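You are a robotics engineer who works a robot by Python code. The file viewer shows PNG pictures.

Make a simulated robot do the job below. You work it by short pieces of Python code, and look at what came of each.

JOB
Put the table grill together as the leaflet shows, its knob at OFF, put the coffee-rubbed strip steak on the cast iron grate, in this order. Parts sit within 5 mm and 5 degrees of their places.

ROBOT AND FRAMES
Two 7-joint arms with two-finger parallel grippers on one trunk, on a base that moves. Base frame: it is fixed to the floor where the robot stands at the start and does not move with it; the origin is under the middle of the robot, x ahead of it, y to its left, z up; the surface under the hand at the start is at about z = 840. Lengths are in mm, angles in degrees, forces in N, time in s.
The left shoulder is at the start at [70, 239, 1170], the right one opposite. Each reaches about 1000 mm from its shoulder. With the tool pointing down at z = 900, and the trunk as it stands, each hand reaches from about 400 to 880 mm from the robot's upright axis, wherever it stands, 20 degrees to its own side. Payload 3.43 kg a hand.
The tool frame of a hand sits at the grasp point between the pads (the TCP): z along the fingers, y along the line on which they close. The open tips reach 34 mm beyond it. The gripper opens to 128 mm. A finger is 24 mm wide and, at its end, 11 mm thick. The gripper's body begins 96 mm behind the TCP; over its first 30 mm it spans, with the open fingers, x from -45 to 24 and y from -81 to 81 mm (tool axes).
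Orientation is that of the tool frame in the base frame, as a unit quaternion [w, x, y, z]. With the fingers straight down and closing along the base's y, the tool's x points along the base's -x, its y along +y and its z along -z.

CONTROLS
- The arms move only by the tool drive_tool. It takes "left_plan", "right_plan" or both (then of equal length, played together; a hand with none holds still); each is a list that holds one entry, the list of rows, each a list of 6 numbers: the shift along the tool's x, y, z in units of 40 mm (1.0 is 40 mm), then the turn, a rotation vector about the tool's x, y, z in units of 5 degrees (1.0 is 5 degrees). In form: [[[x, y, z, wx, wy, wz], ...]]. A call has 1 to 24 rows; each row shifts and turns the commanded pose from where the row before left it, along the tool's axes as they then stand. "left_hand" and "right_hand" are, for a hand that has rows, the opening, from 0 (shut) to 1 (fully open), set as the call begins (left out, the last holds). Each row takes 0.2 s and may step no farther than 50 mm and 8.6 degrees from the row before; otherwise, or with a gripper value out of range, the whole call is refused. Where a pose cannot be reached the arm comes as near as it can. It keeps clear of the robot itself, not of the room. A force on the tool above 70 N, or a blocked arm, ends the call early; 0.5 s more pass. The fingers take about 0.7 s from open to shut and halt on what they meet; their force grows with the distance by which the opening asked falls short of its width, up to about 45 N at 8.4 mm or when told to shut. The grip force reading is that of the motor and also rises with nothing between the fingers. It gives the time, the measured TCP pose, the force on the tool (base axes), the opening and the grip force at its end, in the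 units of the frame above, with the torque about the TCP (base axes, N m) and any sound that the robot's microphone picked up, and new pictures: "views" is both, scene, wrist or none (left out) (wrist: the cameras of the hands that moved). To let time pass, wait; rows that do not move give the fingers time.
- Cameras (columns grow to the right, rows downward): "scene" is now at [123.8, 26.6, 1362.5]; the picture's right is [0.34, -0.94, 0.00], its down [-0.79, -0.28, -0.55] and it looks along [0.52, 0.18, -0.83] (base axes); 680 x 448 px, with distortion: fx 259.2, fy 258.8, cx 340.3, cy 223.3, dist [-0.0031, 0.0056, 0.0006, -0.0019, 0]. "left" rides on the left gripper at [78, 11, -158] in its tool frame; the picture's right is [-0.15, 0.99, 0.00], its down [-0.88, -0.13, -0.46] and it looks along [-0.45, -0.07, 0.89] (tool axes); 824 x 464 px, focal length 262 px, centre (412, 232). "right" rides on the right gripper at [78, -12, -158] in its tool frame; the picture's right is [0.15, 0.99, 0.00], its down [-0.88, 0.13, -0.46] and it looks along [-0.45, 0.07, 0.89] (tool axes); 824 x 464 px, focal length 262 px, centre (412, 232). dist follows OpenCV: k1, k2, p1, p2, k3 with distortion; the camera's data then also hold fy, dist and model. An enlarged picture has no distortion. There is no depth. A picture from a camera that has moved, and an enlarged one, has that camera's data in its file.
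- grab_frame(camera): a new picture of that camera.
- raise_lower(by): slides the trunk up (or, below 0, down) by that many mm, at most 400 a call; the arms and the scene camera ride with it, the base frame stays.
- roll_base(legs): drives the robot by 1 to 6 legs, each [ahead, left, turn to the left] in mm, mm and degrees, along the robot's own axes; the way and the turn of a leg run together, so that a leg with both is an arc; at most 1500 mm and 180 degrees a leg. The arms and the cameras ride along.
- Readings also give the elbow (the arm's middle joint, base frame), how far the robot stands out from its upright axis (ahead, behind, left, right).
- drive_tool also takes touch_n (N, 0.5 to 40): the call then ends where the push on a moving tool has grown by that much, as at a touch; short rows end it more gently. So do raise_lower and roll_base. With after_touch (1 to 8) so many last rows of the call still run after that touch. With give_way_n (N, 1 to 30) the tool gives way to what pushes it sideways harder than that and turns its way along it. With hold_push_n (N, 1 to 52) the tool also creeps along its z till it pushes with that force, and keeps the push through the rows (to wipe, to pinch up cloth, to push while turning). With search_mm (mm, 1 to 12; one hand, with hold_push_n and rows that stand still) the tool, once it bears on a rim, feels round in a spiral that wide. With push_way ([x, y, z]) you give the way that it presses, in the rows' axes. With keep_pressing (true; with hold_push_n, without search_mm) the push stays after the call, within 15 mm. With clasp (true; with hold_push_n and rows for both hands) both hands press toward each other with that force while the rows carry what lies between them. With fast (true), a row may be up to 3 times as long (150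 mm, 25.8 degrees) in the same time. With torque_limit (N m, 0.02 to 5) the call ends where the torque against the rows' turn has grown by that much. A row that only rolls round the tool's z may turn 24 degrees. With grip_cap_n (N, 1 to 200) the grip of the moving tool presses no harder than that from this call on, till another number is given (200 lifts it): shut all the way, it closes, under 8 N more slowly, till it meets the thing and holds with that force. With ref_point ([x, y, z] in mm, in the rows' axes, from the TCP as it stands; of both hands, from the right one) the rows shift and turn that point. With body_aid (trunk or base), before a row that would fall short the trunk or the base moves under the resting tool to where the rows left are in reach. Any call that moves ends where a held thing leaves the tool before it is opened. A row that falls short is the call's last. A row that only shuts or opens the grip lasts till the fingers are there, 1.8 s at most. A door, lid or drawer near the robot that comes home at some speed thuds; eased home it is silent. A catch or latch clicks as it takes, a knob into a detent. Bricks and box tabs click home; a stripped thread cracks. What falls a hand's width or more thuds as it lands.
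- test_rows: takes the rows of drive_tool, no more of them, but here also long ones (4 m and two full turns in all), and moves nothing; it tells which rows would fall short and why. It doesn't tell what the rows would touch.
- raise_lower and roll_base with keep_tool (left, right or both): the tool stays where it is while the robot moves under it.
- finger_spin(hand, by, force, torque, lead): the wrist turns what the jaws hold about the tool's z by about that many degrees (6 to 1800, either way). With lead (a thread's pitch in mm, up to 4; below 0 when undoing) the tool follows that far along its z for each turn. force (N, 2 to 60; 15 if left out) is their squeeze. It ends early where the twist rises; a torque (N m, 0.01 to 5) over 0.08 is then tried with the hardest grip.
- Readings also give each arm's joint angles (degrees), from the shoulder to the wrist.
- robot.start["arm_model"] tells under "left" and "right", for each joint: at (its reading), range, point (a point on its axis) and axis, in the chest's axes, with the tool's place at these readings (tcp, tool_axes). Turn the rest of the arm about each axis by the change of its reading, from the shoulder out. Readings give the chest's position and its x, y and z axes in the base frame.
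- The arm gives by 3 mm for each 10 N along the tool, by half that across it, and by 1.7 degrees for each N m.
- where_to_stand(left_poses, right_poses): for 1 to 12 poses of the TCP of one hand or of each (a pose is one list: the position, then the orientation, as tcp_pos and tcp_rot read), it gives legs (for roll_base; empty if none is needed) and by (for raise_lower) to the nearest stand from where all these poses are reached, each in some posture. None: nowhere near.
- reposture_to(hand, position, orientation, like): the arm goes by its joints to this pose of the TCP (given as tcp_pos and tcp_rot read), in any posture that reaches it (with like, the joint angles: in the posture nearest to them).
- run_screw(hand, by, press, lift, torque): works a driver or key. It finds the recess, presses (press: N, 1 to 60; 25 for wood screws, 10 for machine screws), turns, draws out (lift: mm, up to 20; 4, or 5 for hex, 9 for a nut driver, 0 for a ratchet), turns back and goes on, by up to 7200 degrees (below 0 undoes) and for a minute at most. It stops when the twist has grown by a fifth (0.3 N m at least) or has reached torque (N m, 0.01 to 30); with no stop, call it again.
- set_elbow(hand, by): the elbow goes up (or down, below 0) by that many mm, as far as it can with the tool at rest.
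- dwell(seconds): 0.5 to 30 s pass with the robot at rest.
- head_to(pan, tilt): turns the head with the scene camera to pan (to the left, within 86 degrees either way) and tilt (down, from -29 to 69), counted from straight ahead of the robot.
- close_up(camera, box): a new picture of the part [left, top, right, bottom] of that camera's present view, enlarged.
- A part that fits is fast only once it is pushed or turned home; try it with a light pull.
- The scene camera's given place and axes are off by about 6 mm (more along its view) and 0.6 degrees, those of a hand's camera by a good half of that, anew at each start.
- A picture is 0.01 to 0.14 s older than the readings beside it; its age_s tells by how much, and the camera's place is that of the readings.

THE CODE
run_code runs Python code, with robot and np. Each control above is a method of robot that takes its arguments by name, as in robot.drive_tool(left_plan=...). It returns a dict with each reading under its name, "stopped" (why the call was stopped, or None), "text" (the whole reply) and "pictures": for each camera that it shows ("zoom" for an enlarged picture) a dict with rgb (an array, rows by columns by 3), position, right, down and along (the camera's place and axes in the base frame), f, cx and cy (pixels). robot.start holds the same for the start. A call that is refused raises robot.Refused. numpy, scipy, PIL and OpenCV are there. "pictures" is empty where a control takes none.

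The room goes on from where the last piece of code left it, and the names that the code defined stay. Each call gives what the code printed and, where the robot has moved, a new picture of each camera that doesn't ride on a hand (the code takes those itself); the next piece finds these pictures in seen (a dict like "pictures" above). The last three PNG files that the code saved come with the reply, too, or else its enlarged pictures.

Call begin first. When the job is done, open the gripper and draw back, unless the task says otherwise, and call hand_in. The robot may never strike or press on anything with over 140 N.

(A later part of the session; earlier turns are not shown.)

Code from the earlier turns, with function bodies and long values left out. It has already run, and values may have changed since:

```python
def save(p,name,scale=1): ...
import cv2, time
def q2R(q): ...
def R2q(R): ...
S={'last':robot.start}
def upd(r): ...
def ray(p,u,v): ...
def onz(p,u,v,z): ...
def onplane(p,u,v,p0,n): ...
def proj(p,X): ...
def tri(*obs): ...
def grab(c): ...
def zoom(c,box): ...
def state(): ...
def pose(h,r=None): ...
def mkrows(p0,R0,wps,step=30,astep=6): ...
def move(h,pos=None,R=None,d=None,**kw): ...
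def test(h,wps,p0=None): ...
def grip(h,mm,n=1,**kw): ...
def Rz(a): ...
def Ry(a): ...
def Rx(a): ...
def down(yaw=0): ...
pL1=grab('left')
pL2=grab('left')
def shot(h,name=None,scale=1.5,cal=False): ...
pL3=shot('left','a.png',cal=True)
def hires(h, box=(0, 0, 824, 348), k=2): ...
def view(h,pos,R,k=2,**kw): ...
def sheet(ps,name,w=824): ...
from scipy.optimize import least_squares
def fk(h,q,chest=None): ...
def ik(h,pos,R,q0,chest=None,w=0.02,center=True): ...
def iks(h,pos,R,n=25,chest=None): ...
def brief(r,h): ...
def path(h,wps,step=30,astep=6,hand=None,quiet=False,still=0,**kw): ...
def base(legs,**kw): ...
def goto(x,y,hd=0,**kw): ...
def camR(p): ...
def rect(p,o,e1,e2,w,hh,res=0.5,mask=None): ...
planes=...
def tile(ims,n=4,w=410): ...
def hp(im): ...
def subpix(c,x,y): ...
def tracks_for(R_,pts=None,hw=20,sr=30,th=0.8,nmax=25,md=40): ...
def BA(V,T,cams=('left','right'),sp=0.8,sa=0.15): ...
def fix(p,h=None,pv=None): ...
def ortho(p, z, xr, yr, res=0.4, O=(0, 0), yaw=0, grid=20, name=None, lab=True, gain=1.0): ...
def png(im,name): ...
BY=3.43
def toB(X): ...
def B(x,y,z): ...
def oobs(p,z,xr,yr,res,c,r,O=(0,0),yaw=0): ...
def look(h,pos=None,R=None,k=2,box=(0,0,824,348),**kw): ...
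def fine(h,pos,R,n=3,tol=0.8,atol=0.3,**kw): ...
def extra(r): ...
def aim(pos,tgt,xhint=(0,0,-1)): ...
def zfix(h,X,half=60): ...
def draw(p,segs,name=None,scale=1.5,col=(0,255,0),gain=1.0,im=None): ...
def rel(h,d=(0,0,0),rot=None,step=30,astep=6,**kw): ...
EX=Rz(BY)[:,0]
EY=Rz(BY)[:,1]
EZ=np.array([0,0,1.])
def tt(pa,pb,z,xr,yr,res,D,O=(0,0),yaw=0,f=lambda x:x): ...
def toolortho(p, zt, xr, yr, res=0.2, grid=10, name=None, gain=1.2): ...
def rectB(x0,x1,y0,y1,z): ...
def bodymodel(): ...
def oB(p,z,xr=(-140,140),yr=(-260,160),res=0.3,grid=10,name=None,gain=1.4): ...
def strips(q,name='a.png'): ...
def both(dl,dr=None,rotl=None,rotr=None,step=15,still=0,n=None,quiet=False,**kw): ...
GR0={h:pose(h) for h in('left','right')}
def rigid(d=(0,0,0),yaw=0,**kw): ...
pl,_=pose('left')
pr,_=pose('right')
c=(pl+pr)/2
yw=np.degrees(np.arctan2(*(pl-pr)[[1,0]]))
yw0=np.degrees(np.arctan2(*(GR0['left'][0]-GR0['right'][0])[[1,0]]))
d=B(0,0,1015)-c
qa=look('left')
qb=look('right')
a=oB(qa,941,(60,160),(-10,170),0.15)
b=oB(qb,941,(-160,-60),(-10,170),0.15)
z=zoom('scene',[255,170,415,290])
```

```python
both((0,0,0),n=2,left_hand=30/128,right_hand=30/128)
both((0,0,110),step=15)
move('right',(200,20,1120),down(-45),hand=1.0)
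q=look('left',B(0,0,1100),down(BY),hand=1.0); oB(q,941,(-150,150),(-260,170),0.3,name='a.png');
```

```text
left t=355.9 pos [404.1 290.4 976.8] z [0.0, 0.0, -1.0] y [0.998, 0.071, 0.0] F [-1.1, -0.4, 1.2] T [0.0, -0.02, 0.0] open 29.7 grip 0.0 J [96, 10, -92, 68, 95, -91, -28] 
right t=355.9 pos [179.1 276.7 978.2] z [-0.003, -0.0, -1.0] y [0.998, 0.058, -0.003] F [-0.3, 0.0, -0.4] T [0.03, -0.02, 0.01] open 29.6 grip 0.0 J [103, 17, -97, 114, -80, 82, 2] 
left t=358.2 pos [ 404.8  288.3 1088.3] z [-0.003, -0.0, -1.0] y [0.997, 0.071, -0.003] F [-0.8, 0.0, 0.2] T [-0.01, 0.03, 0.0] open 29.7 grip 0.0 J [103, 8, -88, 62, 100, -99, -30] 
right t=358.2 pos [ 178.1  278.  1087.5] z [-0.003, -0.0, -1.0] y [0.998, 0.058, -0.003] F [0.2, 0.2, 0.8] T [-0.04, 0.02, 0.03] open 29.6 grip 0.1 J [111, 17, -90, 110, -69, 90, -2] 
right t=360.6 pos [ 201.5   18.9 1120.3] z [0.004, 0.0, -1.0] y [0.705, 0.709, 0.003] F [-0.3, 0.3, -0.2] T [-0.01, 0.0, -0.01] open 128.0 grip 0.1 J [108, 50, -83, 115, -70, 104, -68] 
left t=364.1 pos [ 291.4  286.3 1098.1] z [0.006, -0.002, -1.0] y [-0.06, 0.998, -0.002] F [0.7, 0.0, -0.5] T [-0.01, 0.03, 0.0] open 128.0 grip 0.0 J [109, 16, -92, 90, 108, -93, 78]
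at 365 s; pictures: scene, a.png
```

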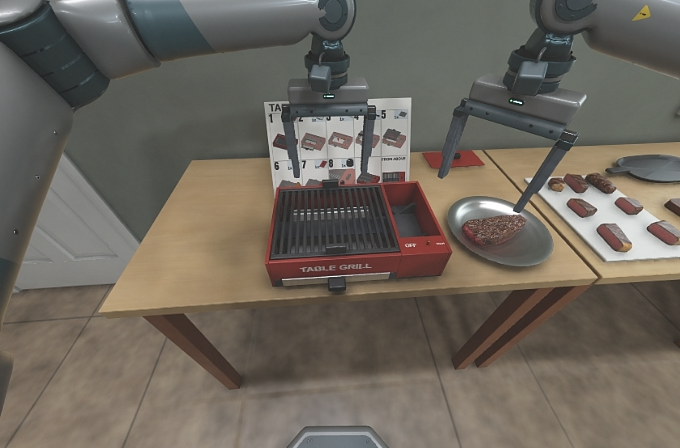

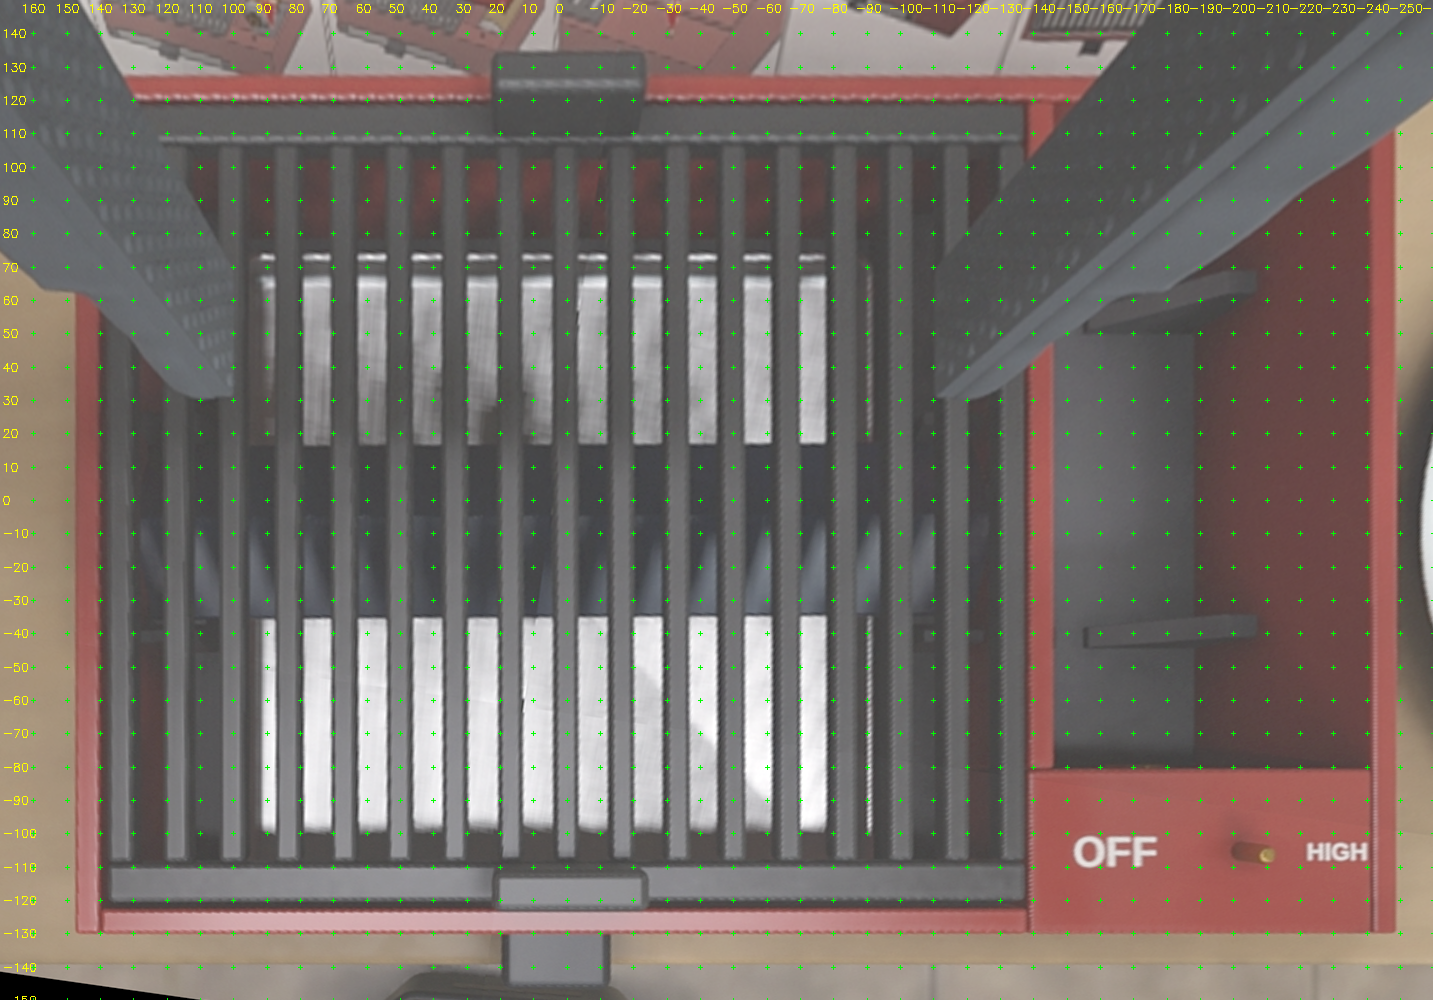

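```python
move('left',(300,560,1150),down(-30))
move('right',(200,-20,1150),down(0))
goto(-200,520)
r=upd(robot.head_to(pan=0,tilt=40))
c1=look('left',(470,640,1130),down(-60)); save(c1,'a.png')
c2=look('left',(600,680,1080),down(-87)); save(c2,'b.png')
```

```text
left t=367.3 pos [ 299.6  559.  1148.3] z [-0.002, -0.001, -1.0] y [0.5, 0.866, -0.002] F [0.4, 0.3, 0.6] T [0.02, 0.01, 0.01] open 128.0 grip 0.0 J [112, 45, -89, 94, 107, -105, 22] 
right t=369.4 pos [ 199.5  -18.4 1150.2] z [-0.004, 0.006, -1.0] y [-0.006, 1.0, 0.006] F [-0.8, 0.1, -0.3] T [-0.01, 0.03, -0.02] open 128.0 grip 0.1 J [113, 53, -84, 112, -68, 106, -119] 
base [-208.4, 520.1, -0.8] chest [-198.0, 525.5, 1169.8] None []
left t=374.1 pos [ 471.   640.7 1128.2] z [-0.001, -0.002, -1.0] y [0.867, 0.498, -0.002] F [0.3, -0.4, 0.1] T [0.0, 0.03, 0.01] open 128.0 grip 0.2 J [106, 24, -87, 78, 103, -102, -4] 
left t=376.3 pos [ 596.8  677.8 1083.1] z [-0.004, 0.001, -1.0] y [0.999, 0.051, -0.004] F [0.4, -0.6, -0.4] T [0.04, 0.0, -0.02] open 128.0 grip 0.1 J [101, 12, -88, 39, 94, -101, -58]
at 377 s; pictures: scene, a.png, b.png
```

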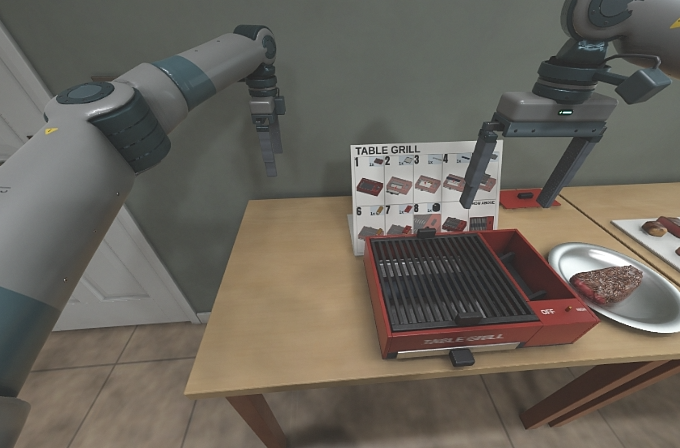

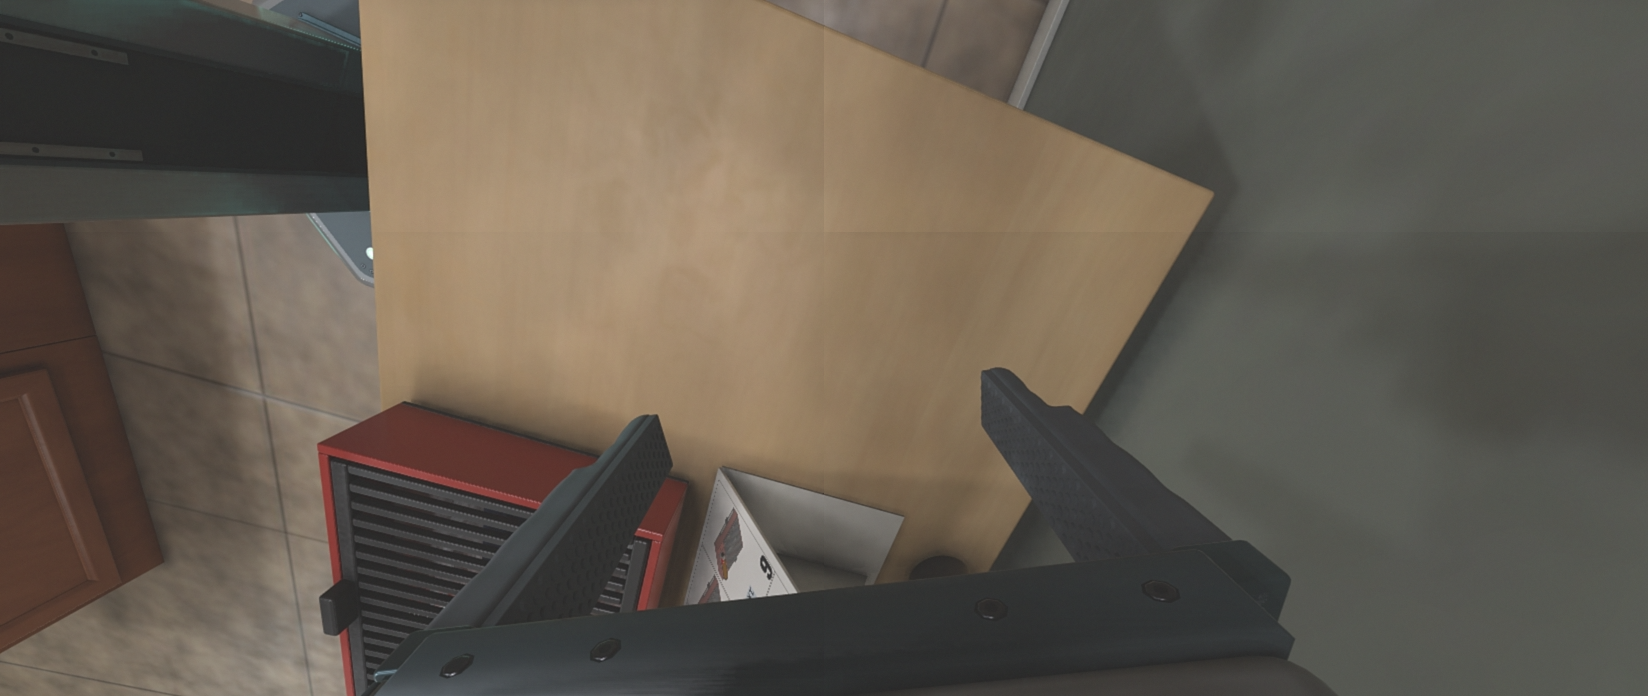

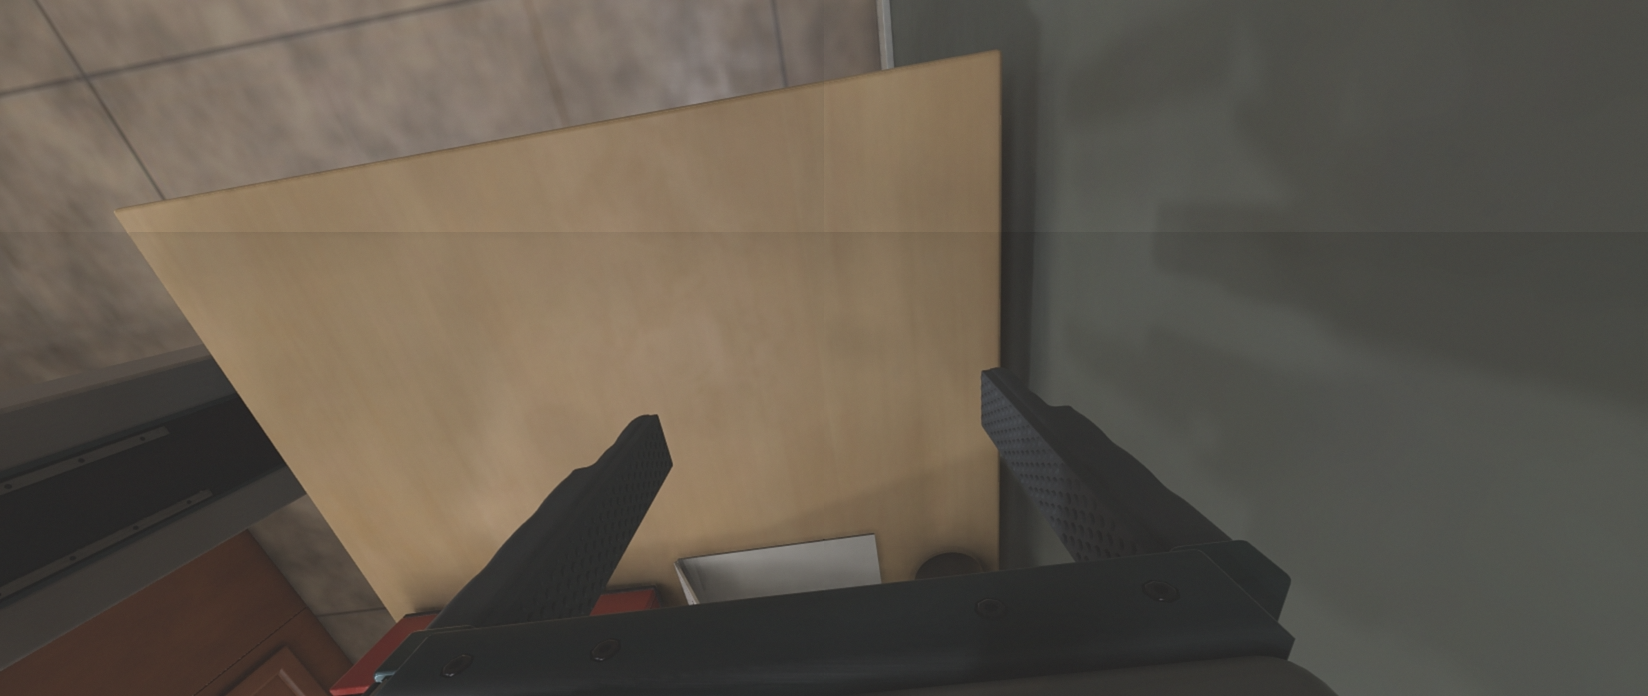

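```python
print('wall base',onz(c2,879,20,0),onz(c1,1008,103,0),onz(c1,1048,5,0))
print('table back',onz(c2,1000,52,840),onz(c2,1000,560,840))
print('leaf foot',onz(c2,677,560,841),onz(c2,874,534,841))
f3=fix(pL3,'left'); f2=fix(pL2,'left'); f1=fix(pL1,'left')
print('leaf TL',onplane(f3,997/1.5,402/1.5,planes['leaf'][0],np.cross(planes['leaf'][1],planes['leaf'][2])),onplane(f2,167/1.5,6/1.5,planes['leaf'][0],np.cross(planes['leaf'][1],planes['leaf'][2])))
print('can base near edge',onz(c2,948,552,841),onz(c1,938,555,841))
Rv=aim((560,680,1060),(680,440,950),(0,0.5,-0.8)); print(Rv)
test('left',[((560,680,1060),Rv)])
```

```text
wall base [ 729.8 1042.8    0. ] [ 730.2 1012.7    0. ] [ 719.9 1176.2    0. ]
table back [720.6 829.  840. ] [745.8 436.2 840. ]
leaf foot [438.  463.1 841. ] [627.1 477.1 841. ]
leaf TL [ 568.9  490.6 1121.5] [ 570.7  480.6 1122.6]
can base near edge [695.9 450.6 841. ] [681.4 446.2 841. ]
[[ 0.   0.9  0.4]
 [ 0.4  0.4 -0.8]
 [-0.9  0.2 -0.4]]
every row is in reach
at 377 s; pictures: scene
```

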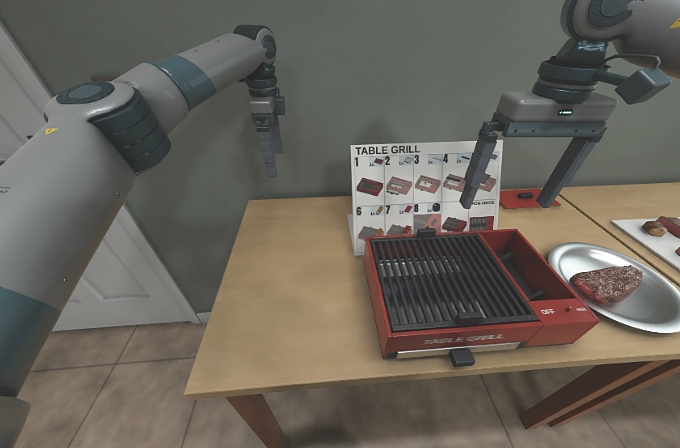

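```python
def side(az,pitch=0): # tool z at azimuth az, pitched down; tool x up
    z=np.array([np.cos(np.radians(az))*np.cos(np.radians(pitch)),np.sin(np.radians(az))*np.cos(np.radians(pitch)),-np.sin(np.radians(pitch))]); return aim((0,0,0),z,(0,0,1))
def chest(x,y,z=1170): return (np.array([x+4,y+3,z],float),np.eye(3))
Rs=side(-60); CP=np.array([697,418,935.])
print('pick'); o=iks('left',CP,Rs,chest=chest(-60,400))
print('pre'); o=iks('left',CP-Rs[:,2]*200+[0,0,40],Rs,chest=chest(-60,400))
print('place'); o=iks('left',B(20,-194,935),down(183.4),chest=chest(-280,-20))
print(S['last']['left_joint angles'])
```

```text
pick
[ 46.  28. -51.  84. -59.  21. -70.] margin 51 elbow [304.8 819.1 913.5]
[  76.   34. -104.   84. -115.  -24.   14.] margin 43 elbow [ 371.7  851.7 1072.3]
[ 38.  20. -33.  84. 100. -34. 121.] margin 43 elbow [282.7 769.2 864.2]
[ 38.  21. -35.  84. -79.  33. -60.] margin 44 elbow [284.9 775.7 868.9]
[ 34.  13. -21.  84.  90. -44. 122.] margin 36 elbow [271.1 724.5 839.6]
pre
[ 29.  48. -31. 103. -56.  31. -66.] margin 41 elbow [181.1 946.6 921.8]
[ 23.  37. -14. 103. 107. -44. 125.] margin 41 elbow [174.7 889.6 861.4]
[  81.   60. -110.  103. -130.  -28.   26.] margin 34 elbow [ 249.9  994.7 1124.2]
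[ 35.  53. -42. 103. -42.  25. -76.] margin 41 elbow [188.7 968.2 957. ]
[ 25.  41. -21. 103. -67.  38. -58.] margin 41 elbow [175.9 915.7 885. ]
[ 21.  29.  -5. 103.  99. -54. 128.] margin 41 elbow [176.9 844.8 831.3]
place
[  99.   28. -103.  100.  -84.   80.   74.] margin 35 elbow [ 180.3  393.4 1224.9]
[  97.   28. -100.  100.   95.  -83. -106.] margin 32 elbow [ 180.9  395.6 1211.7]
[101.3, 12.0, -88.4, 39.3, 94.1, -101.0, -58.3]
at 377 s; pictures: none, as the robot has not moved
```

```python
move('left',(450,720,1180),down(-80))
goto(-520,480)
r=upd(robot.reposture_to(hand='left',position=[110,720,1150],orientation=R2q(Rs),like=[95,60,-110,103,-130,-28,26])); brief(r,'left'); print(r['left_elbow'],r['right_tcp_pos'],r['right_elbow'])
```

```text
left t=378.9 pos [ 449.9  721.2 1176.7] z [0.004, 0.005, -1.0] y [0.985, 0.173, 0.005] F [-0.5, -0.2, 0.3] T [-0.03, -0.02, 0.01] open 128.0 grip 0.1 J [114, 32, -92, 81, 108, -104, -28] 
base [-517.8, 479.7, -0.7] chest [-514.5, 478.4, 1171.5] None []
left t=389.1 pos [ 109.9  721.4 1150.7] z [0.5, -0.866, 0.004] y [-0.866, -0.5, -0.001] F [0.0, -0.8, -0.9] T [-0.04, -0.01, 0.0] open 128.0 grip 0.0 J [116, 71, -126, 113, -143, -24, 54] 
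[-281.2, 1113.0, 1230.0] [-11.8, 177.3, 1151.7] [-193.9, -91.4, 1282.3]
at 389 s; pictures: scene
```

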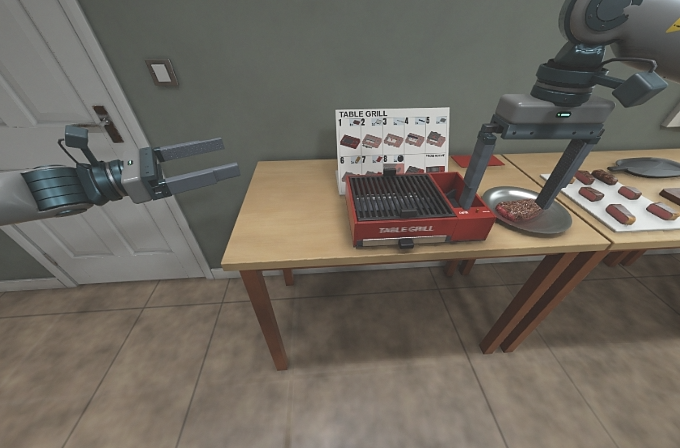

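```python
goto(-300,400)
goto(-70,400)
brief(S['last'],'left'); brief(S['last'],'right')
r=upd(robot.head_to(pan=18,tilt=35))
d1=look('left',CP-Rs[:,2]*230+[0,0,110],Rs,step=20); save(d1,'a.png')
d2=look('left',CP-Rs[:,2]*150+[0,0,20],Rs,step=20); save(d2,'b.png'); print(S['last']['left_elbow'])
```

```text
base [-297.6, 400.9, -0.6] chest [-295.0, 400.5, 1173.9] None []
base [-69.8, 397.8, -0.8] chest [-65.9, 399.3, 1173.2] None []
left t=394.4 pos [ 557.9  640.1 1151.3] z [0.497, -0.868, 0.004] y [-0.868, -0.497, -0.001] F [-0.4, 0.3, 0.1] T [0.02, -0.01, 0.06] open 128.0 grip 0.1 J [116, 71, -126, 114, -143, -24, 54] 
right t=394.4 pos [ 434.6   98.8 1151.1] z [0.0, 0.0, -1.0] y [-0.004, 1.0, 0.0] F [0.0, -0.1, 0.6] T [-0.02, -0.01, 0.01] open 128.0 grip 0.0 J [112, 53, -85, 112, -68, 106, -119] 
left t=397.5 pos [ 581.5  616.9 1044.6] z [0.501, -0.866, -0.0] y [-0.866, -0.501, 0.0] F [-0.7, 0.9, -0.2] T [-0.02, -0.04, 0.0] open 128.0 grip 0.1 J [95, 65, -117, 108, -133, -28, 34] 
left t=400.0 pos [624.6 546.9 953.4] z [0.499, -0.866, 0.001] y [-0.866, -0.499, -0.001] F [-0.8, 0.6, -0.2] T [-0.03, 0.0, 0.0] open 128.0 grip 0.0 J [79, 53, -109, 98, -124, -29, 20] 
[283.1, 959.4, 1115.3]
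at 400 s; pictures: scene, a.png, b.png
```

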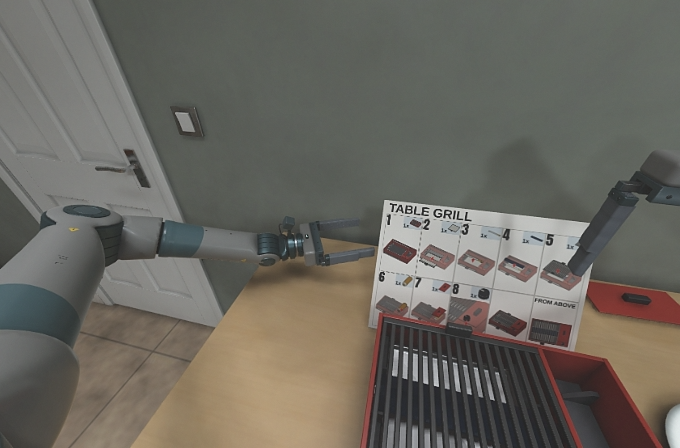

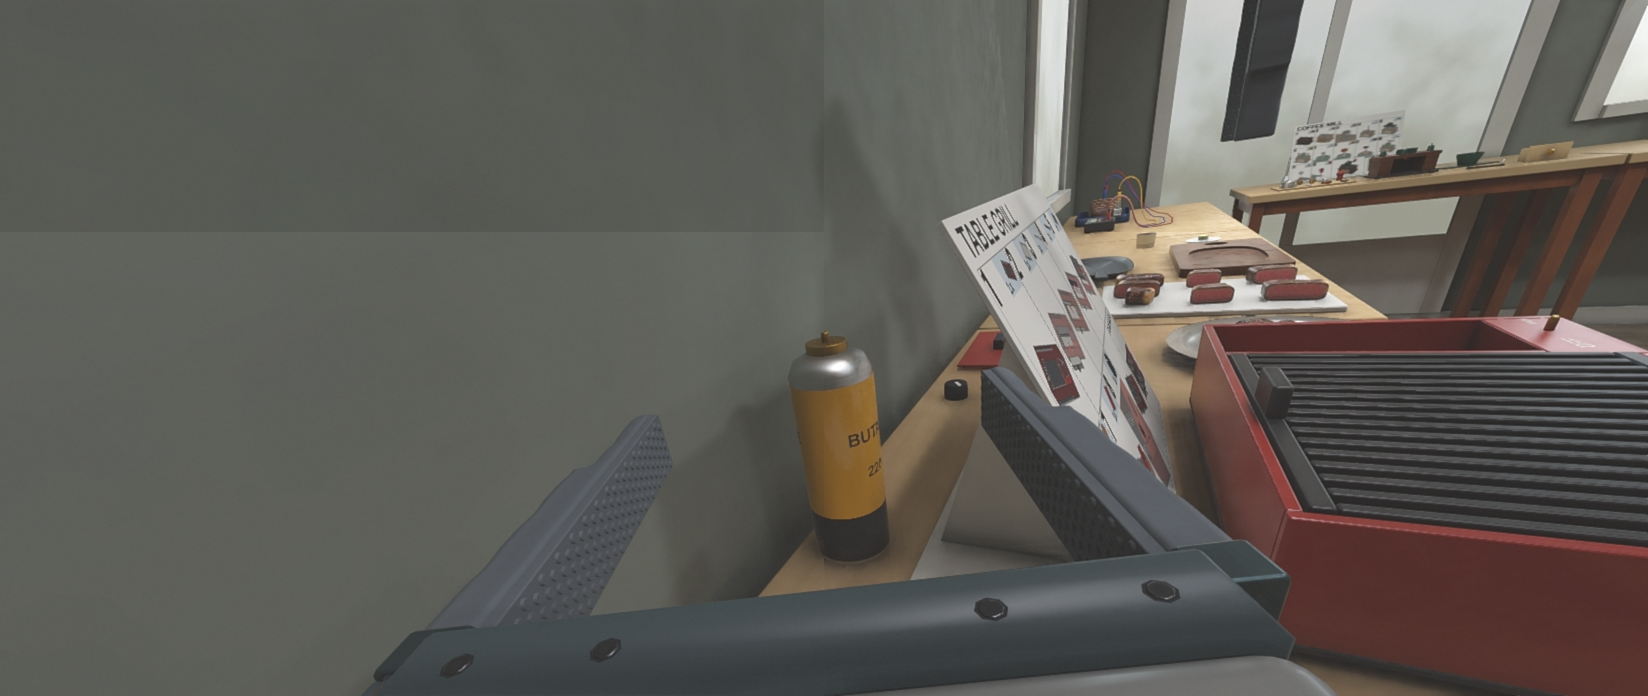

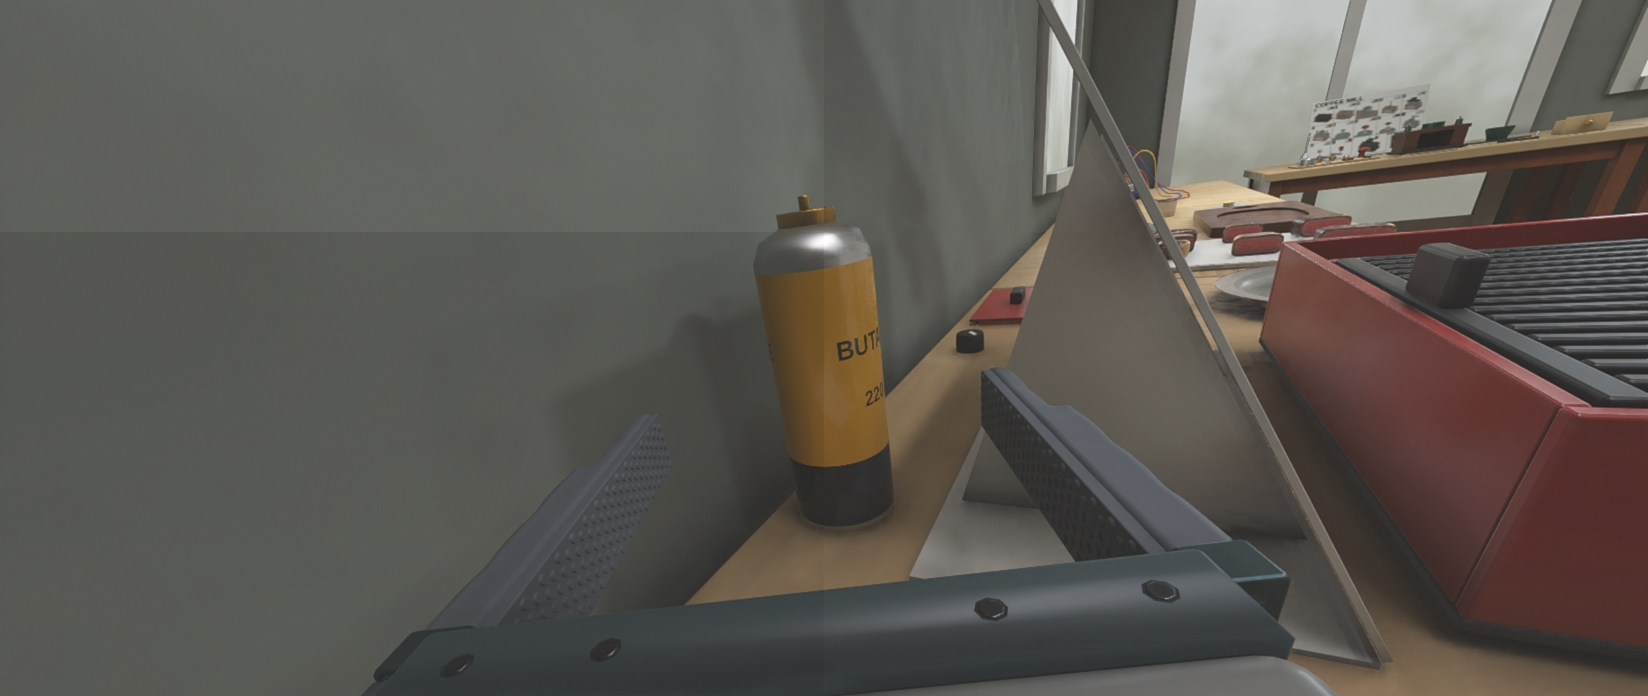

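```python
print('tip',tri((d1,825,332),(d2,804,196)))
sil=[(d2,754.5,272),(d2,797,500),(d2,873,260),(d2,893,497),(d1,789.5,384),(d1,818,540),(d1,874,377),(d1,889,535)]
def f(x):
    out=[]
    for p,u,v in sil:
        o,d=ray(p,u,v); n=np.array([-d[1],d[0]]);n/=np.linalg.norm(n); out.append(abs((x[:2]-o[:2])@n)-x[2])
    return out
s=least_squares(f,[697,418,33]); print(s.x,s.fun)
CX=s.x[:2]
def circ(c,r,z,n=40): return [np.array([c[0]+r*np.cos(a),c[1]+r*np.sin(a),z]) for a in np.linspace(0,2*np.pi,n)]
zc=zfix('left',[CX[0],CX[1],935],half=160); draw(zc,[circ(CX,s.x[2],z_) for z_ in (840,1000)]+[[np.array([CX[0],CX[1],z_])] for z_ in (1010,1020,1030,1040)],'a.png',gain=1.2)
zf=zfix('left',pose('left')[0]+Rs[:,1]*70,half=80)
q=dict(d2); 
im=toolortho(look('left',box=(412,116,824,348),k=4),0,(-30,30),(50,100),res=0.1) 
# finger side profile: plane x_tool=+12
P_,R_=pose('left'); ff=look('left',box=(412,116,824,348),k=4)
im,_,_,_=rect(ff,P_+R_@np.array([12,50,45]),R_[:,1],-R_[:,2],50,140,0.15); im=np.ascontiguousarray(np.clip(255*(im/255.)**(1/1.8),0,255).astype(np.uint8))
for yy in range(50,100,5):
    for zz in range(45,-95,-10): cv2.drawMarker(im,(int((yy-50)/.15),int((45-zz)/.15)),(0,255,0),cv2.MARKER_CROSS,5)
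    cv2.putText(im,str(yy),(int((yy-50)/.15)-8,12),0,0.4,(255,255,0))
for zz in range(35,-95,-10): cv2.putText(im,str(zz),(0,int((45-zz)/.15)+4),0,0.4,(255,255,0))
png(im,'b.png')
```

```text
tip (array([ 700.8,  411.3, 1033.7]), [0.5, 0.5])
[674.8 453.9  28.8] [ 0.1  0.5 -0.2 -1.2  0.  -0.6  1.1  0.3]
at 401 s; pictures: scene, a.png, b.png
```

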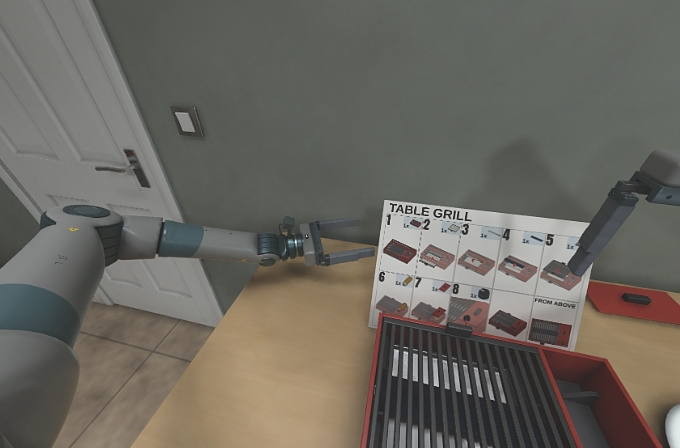

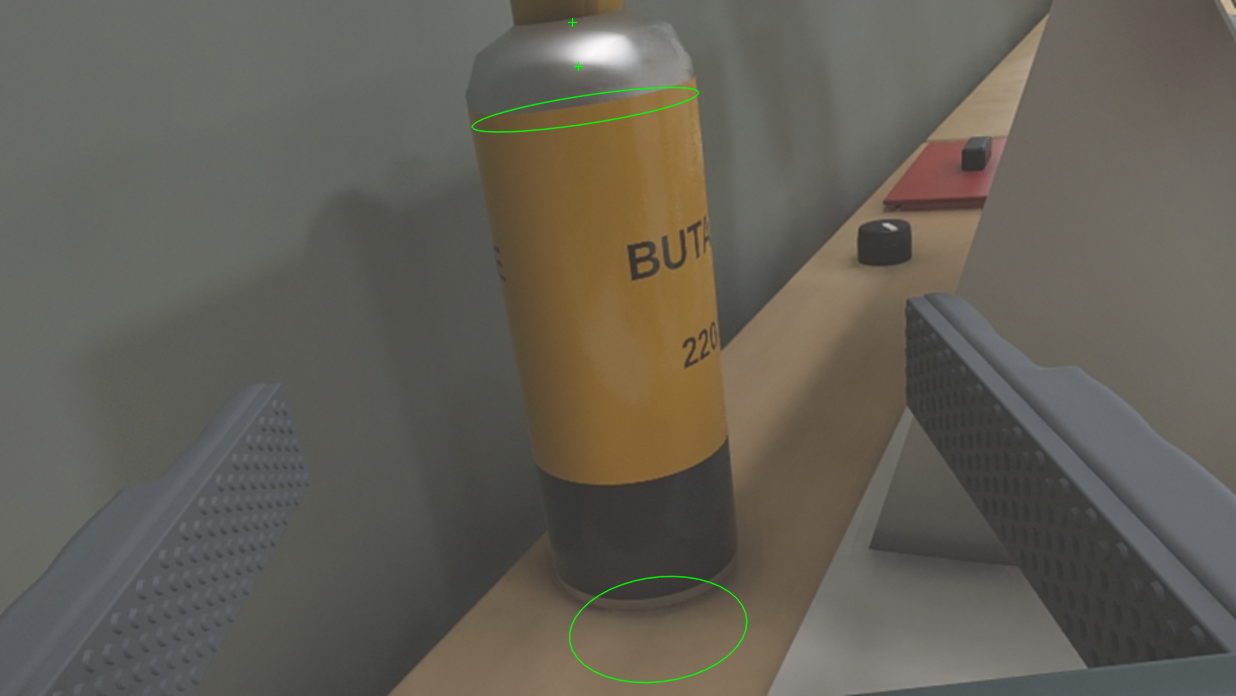

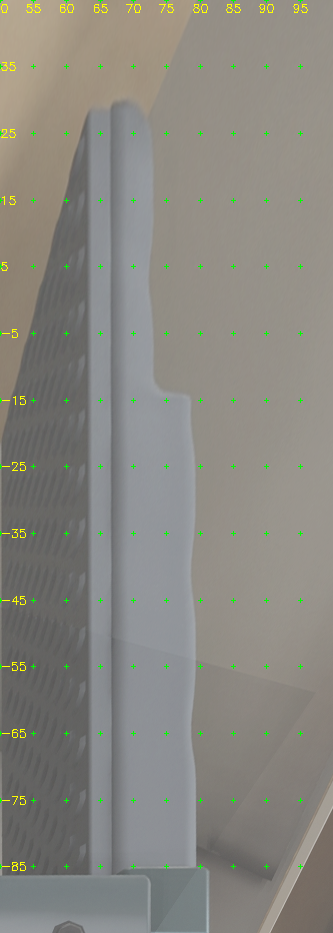

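```python
def f2(x):
    out=f(x)
    for p,u,v in [(zc,640/1.5,611/1.5),(d1,853,562.5),(c2,948,552),(c1,938,555)]:
        out.append(np.linalg.norm(onz(p,u,v,840.5)[:2]-x[:2])-(x[2]-0.5))
    return out
s=least_squares(f2,[700,412,33]); print(s.x,s.fun); CX=s.x[:2]; CR=s.x[2]
CP=np.array([CX[0],CX[1],930.])
move('left',CP-Rs[:,2]*100,Rs,step=15,hand=100/128)
d3=look('left')
draw(d3,[circ(CX,CR,z_) for z_ in (840,1000)]+[[np.array([CX[0],CX[1],z_])] for z_ in (1010,1020,1030,1040)],'a.png',scale=1,gain=1.2);
```

```text
[697.8 416.9  32.9] [ 0.6  1.2  0.3 -0.9 -0.7 -1.4  0.8  0.   2.8 -4.5  1.   0.8]
left t=402.7 pos [644.8 505.7 933.4] z [0.498, -0.867, 0.003] y [-0.867, -0.498, -0.0] F [0.0, 0.3, 0.6] T [-0.01, -0.01, -0.01] open 99.9 grip 0.1 J [76, 47, -106, 93, -122, -27, 17]
at 403 s; pictures: scene, a.png
```

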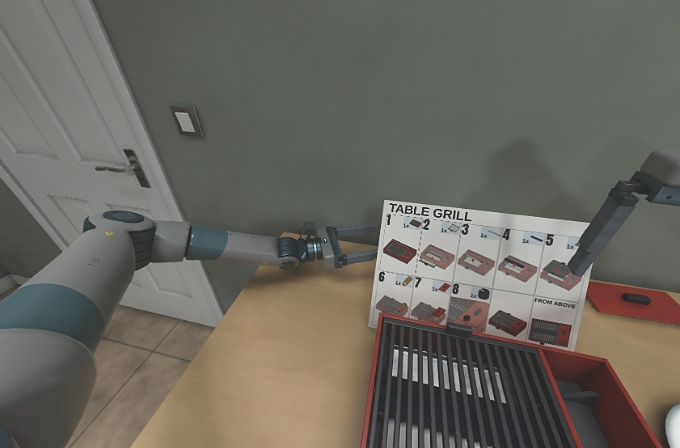

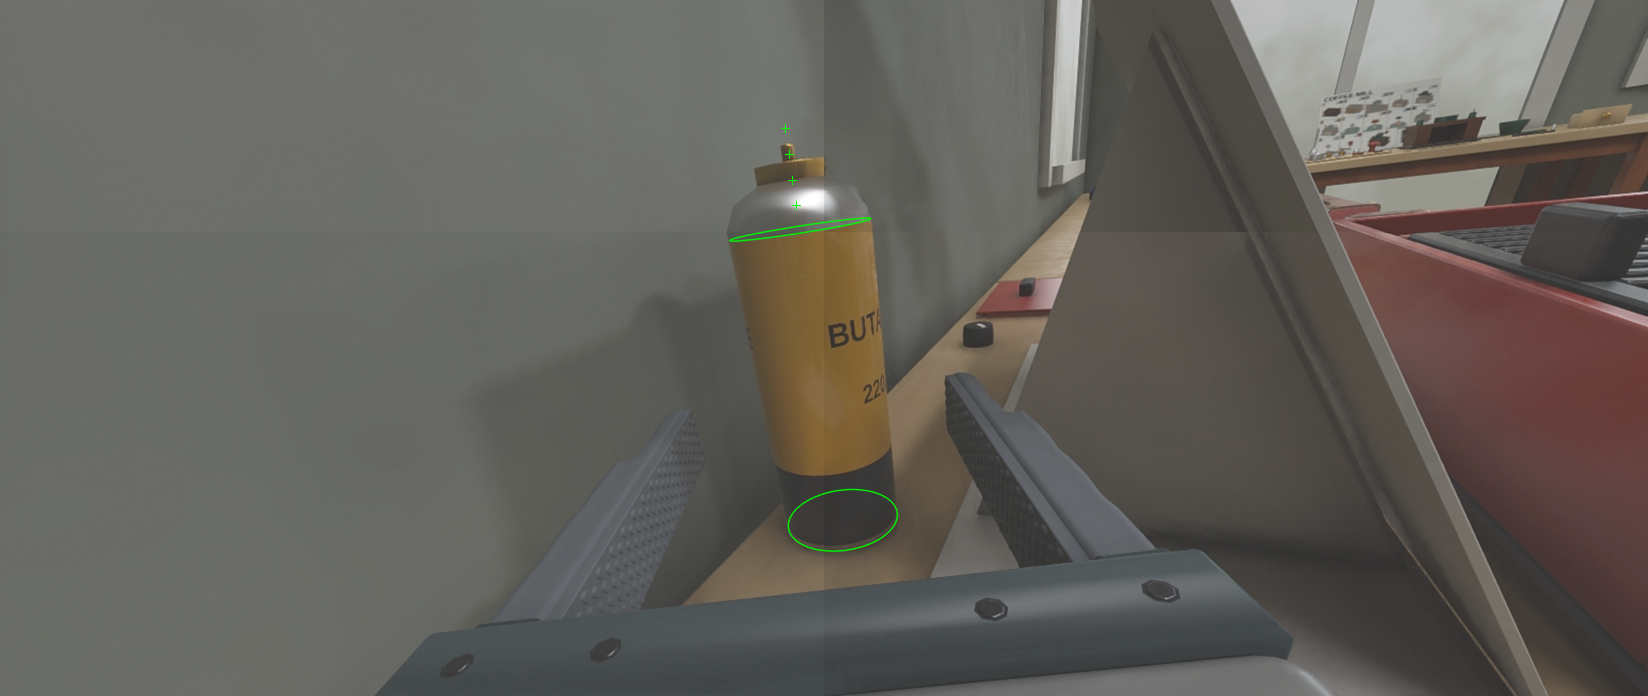

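```python
move('left',CP-Rs[:,2]*40,Rs,step=8,touch_n=3)
d4=look('left',box=(206,0,618,348),k=3)
draw(d4,[circ(CX,CR,z_) for z_ in (840,1000)]+[[np.array([CX[0],CX[1],z_])] for z_ in (1010,1020,1030,1040)],'a.png',scale=1,gain=1.2);
print(tri((d1,825,332),(d2,804,196),(d3,787,144)))
```

```text
left t=406.3 pos [679.1 450.3 930.2] z [0.5, -0.866, -0.002] y [-0.866, -0.5, -0.001] F [-0.3, 0.1, 0.2] T [0.0, -0.02, 0.0] open 99.9 grip 0.0 J [75, 39, -104, 87, -119, -25, 16] 
(array([ 699.6,  413.6, 1034.1]), [0.7, 0.5, 0.5])
at 407 s; pictures: scene, a.png
```

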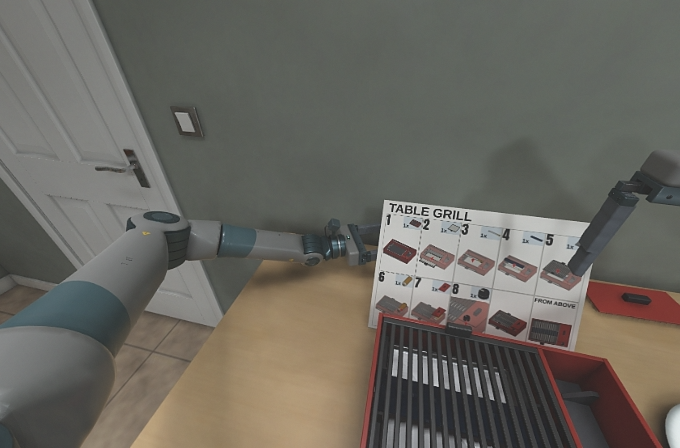

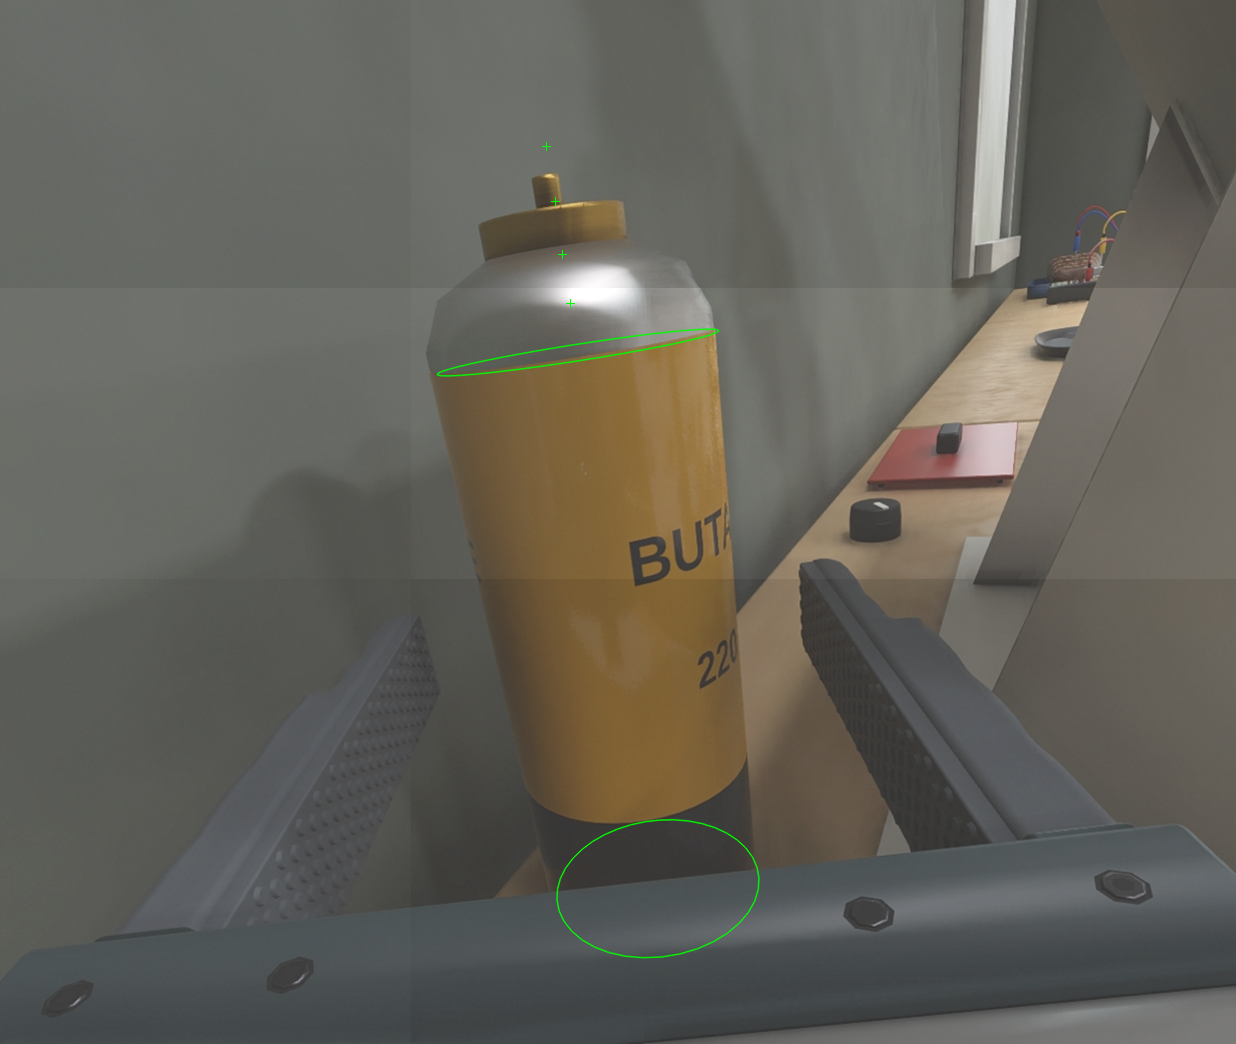

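```python
print(tri((d1,825,332),(d2,804,196),(d3,787,144),(d4,545,175)))
sil+= [(d4,431,372),(d4,524,780),(d4,715,335),(d4,747,757)]
s=least_squares(f,[698,416,33]); print(s.x,s.fun)
P_,R_=pose('left')
for r_ in (32.5,33,33.5,34):
    sil_=sil; sil=sil[-4:]; s=least_squares(lambda x:f(np.r_[x,r_]),[698,416]); sil=sil_; print(r_,s.x,R_.T@(np.r_[s.x,930]-P_))
```

```text
(array([ 698.4,  416.2, 1034.5]), [1.1, 0.9, 0.3, 1.3])
[692.3 426.2  31.7] [ 0.4  0.9  0.6 -0.6 -0.6 -1.2  1.3  0.5  0.1  0.3 -1.  -0.9]
32.5 [696.6 420.8] [-0.2 -0.7 34.2]
33 [698.2 418.2] [-0.2 -0.8 37.3]
33.5 [699.9 415.7] [-0.2 -1.  40.3]
34 [701.6 413.2] [-0.2 -1.2 43.3]
at 407 s; pictures: none, as the robot has not moved
```

```python
P_,R_=pose('left')
rel('left',R_@np.array([0,-0.9,13.5]),step=5,hand=80/128)
grip('left',0,n=4,grip_cap_n=12); state(); brief(S['last'],'left')
d5=look('left',box=(206,0,618,348),k=3); save(d5,'a.png')
```

```text
left t=408.2 pos [686.4 439.3 930.2] z [0.5, -0.866, -0.008] y [-0.866, -0.5, -0.0] F [-0.6, -0.1, -0.2] T [0.01, 0.0, -0.02] open 79.9 grip 0.0 J [75, 37, -104, 85, -119, -24, 17] 
left t=410.2 pos [686.5 439.7 929.8] z [0.498, -0.867, -0.007] y [-0.867, -0.498, -0.001] F [0.3, -0.4, 0.4] T [-0.05, -0.03, -0.04] open 65.0 grip 13.2 J [75, 37, -104, 85, -119, -25, 17] 
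left t=410.7 pos [686.5 439.7 929.8] z [0.499, -0.867, -0.006] y [-0.867, -0.499, 0.0] F [0.6, -0.2, 0.6] T [-0.04, -0.04, -0.01] open 65.0 grip 13.1 J [75, 37, -104, 85, -119, -25, 17]
at 411 s; pictures: scene, a.png
```

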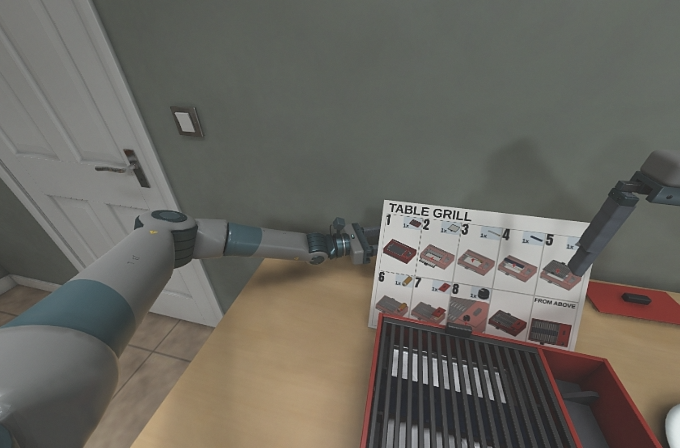

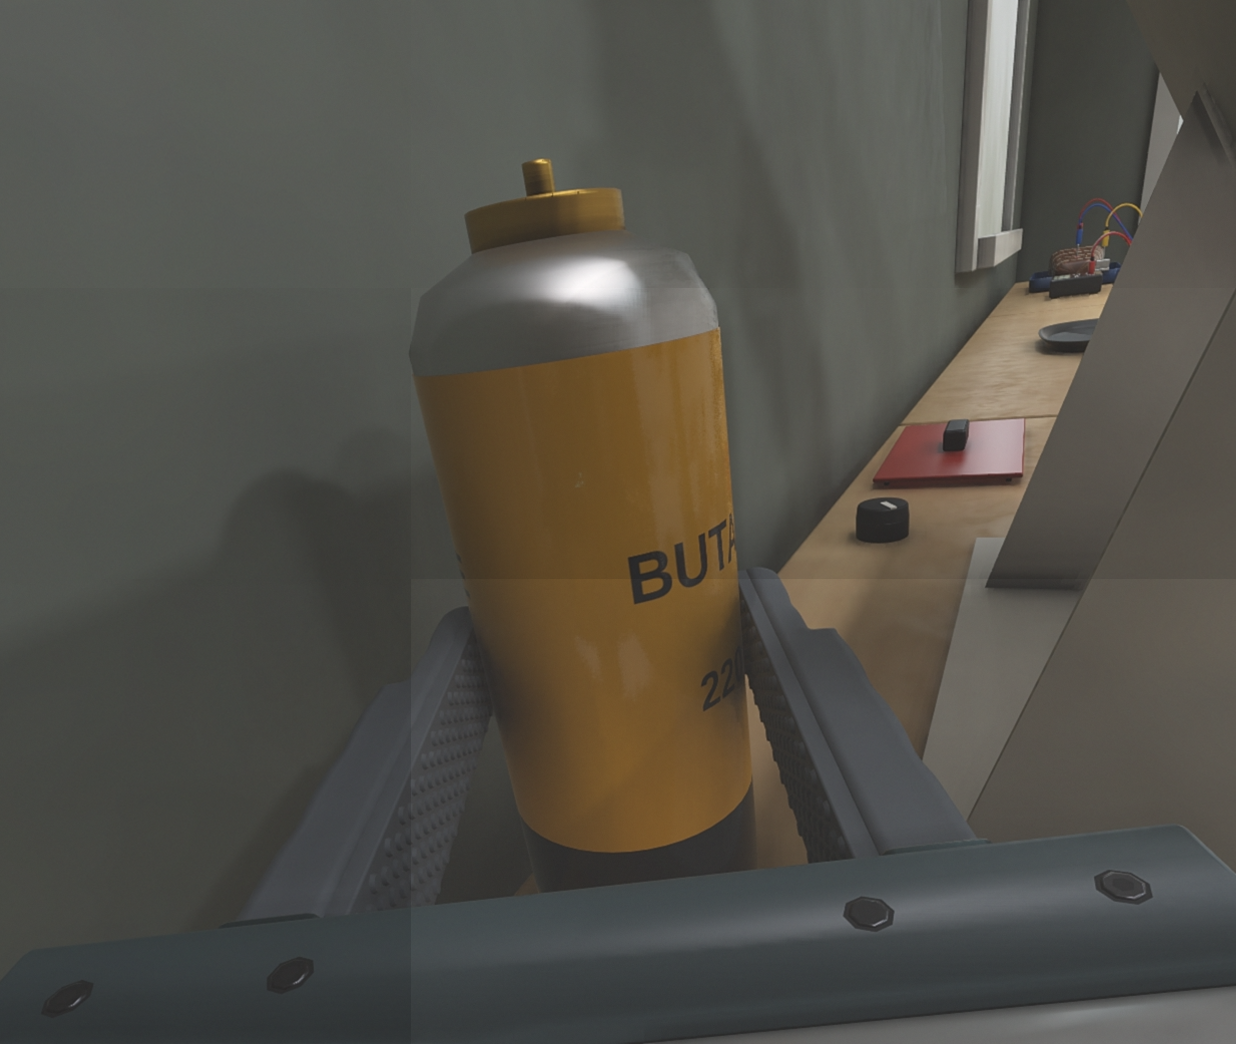

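```python
grip('left',0,n=2,grip_cap_n=200); state(); CG0=pose('left')
rel('left',(0,0,20),step=5,still=3)
rel('left',-Rs[:,2]*230+[0,0,20],step=15)
d6=look('left',box=(206,0,618,348),k=3); save(d6,'a.png')
move('right',(380,0,1180),down(0))
```

```text
left t=411.9 pos [686.4 439.8 929.8] z [0.494, -0.869, -0.007] y [-0.869, -0.494, -0.001] F [-0.9, 0.4, -0.6] T [-0.03, 0.0, -0.02] open 65.1 grip 43.5 J [76, 37, -104, 85, -119, -25, 17] 
left t=413.9 pos [687.4 441.8 949.3] z [0.498, -0.867, -0.009] y [-0.867, -0.498, 0.001] F [-0.3, 0.1, -3.6] T [0.07, 0.02, 0.01] open 65.1 grip 43.6 J [77, 38, -104, 87, -119, -23, 18] 
left t=418.2 pos [572.1 638.3 967.8] z [0.501, -0.865, -0.003] y [-0.865, -0.501, -0.002] F [0.0, 0.1, -4.1] T [0.06, 0.01, -0.01] open 65.1 grip 43.1 J [87, 65, -118, 103, -133, -35, 28] 
right t=420.3 pos [ 382.    -2.9 1179.8] z [-0.002, 0.002, -1.0] y [-0.004, 1.0, 0.002] F [0.7, 0.1, -0.1] T [0.03, 0.01, 0.03] open 128.0 grip 0.1 J [123, 67, -90, 114, -65, 111, -130]
at 420 s; pictures: scene, a.png
```

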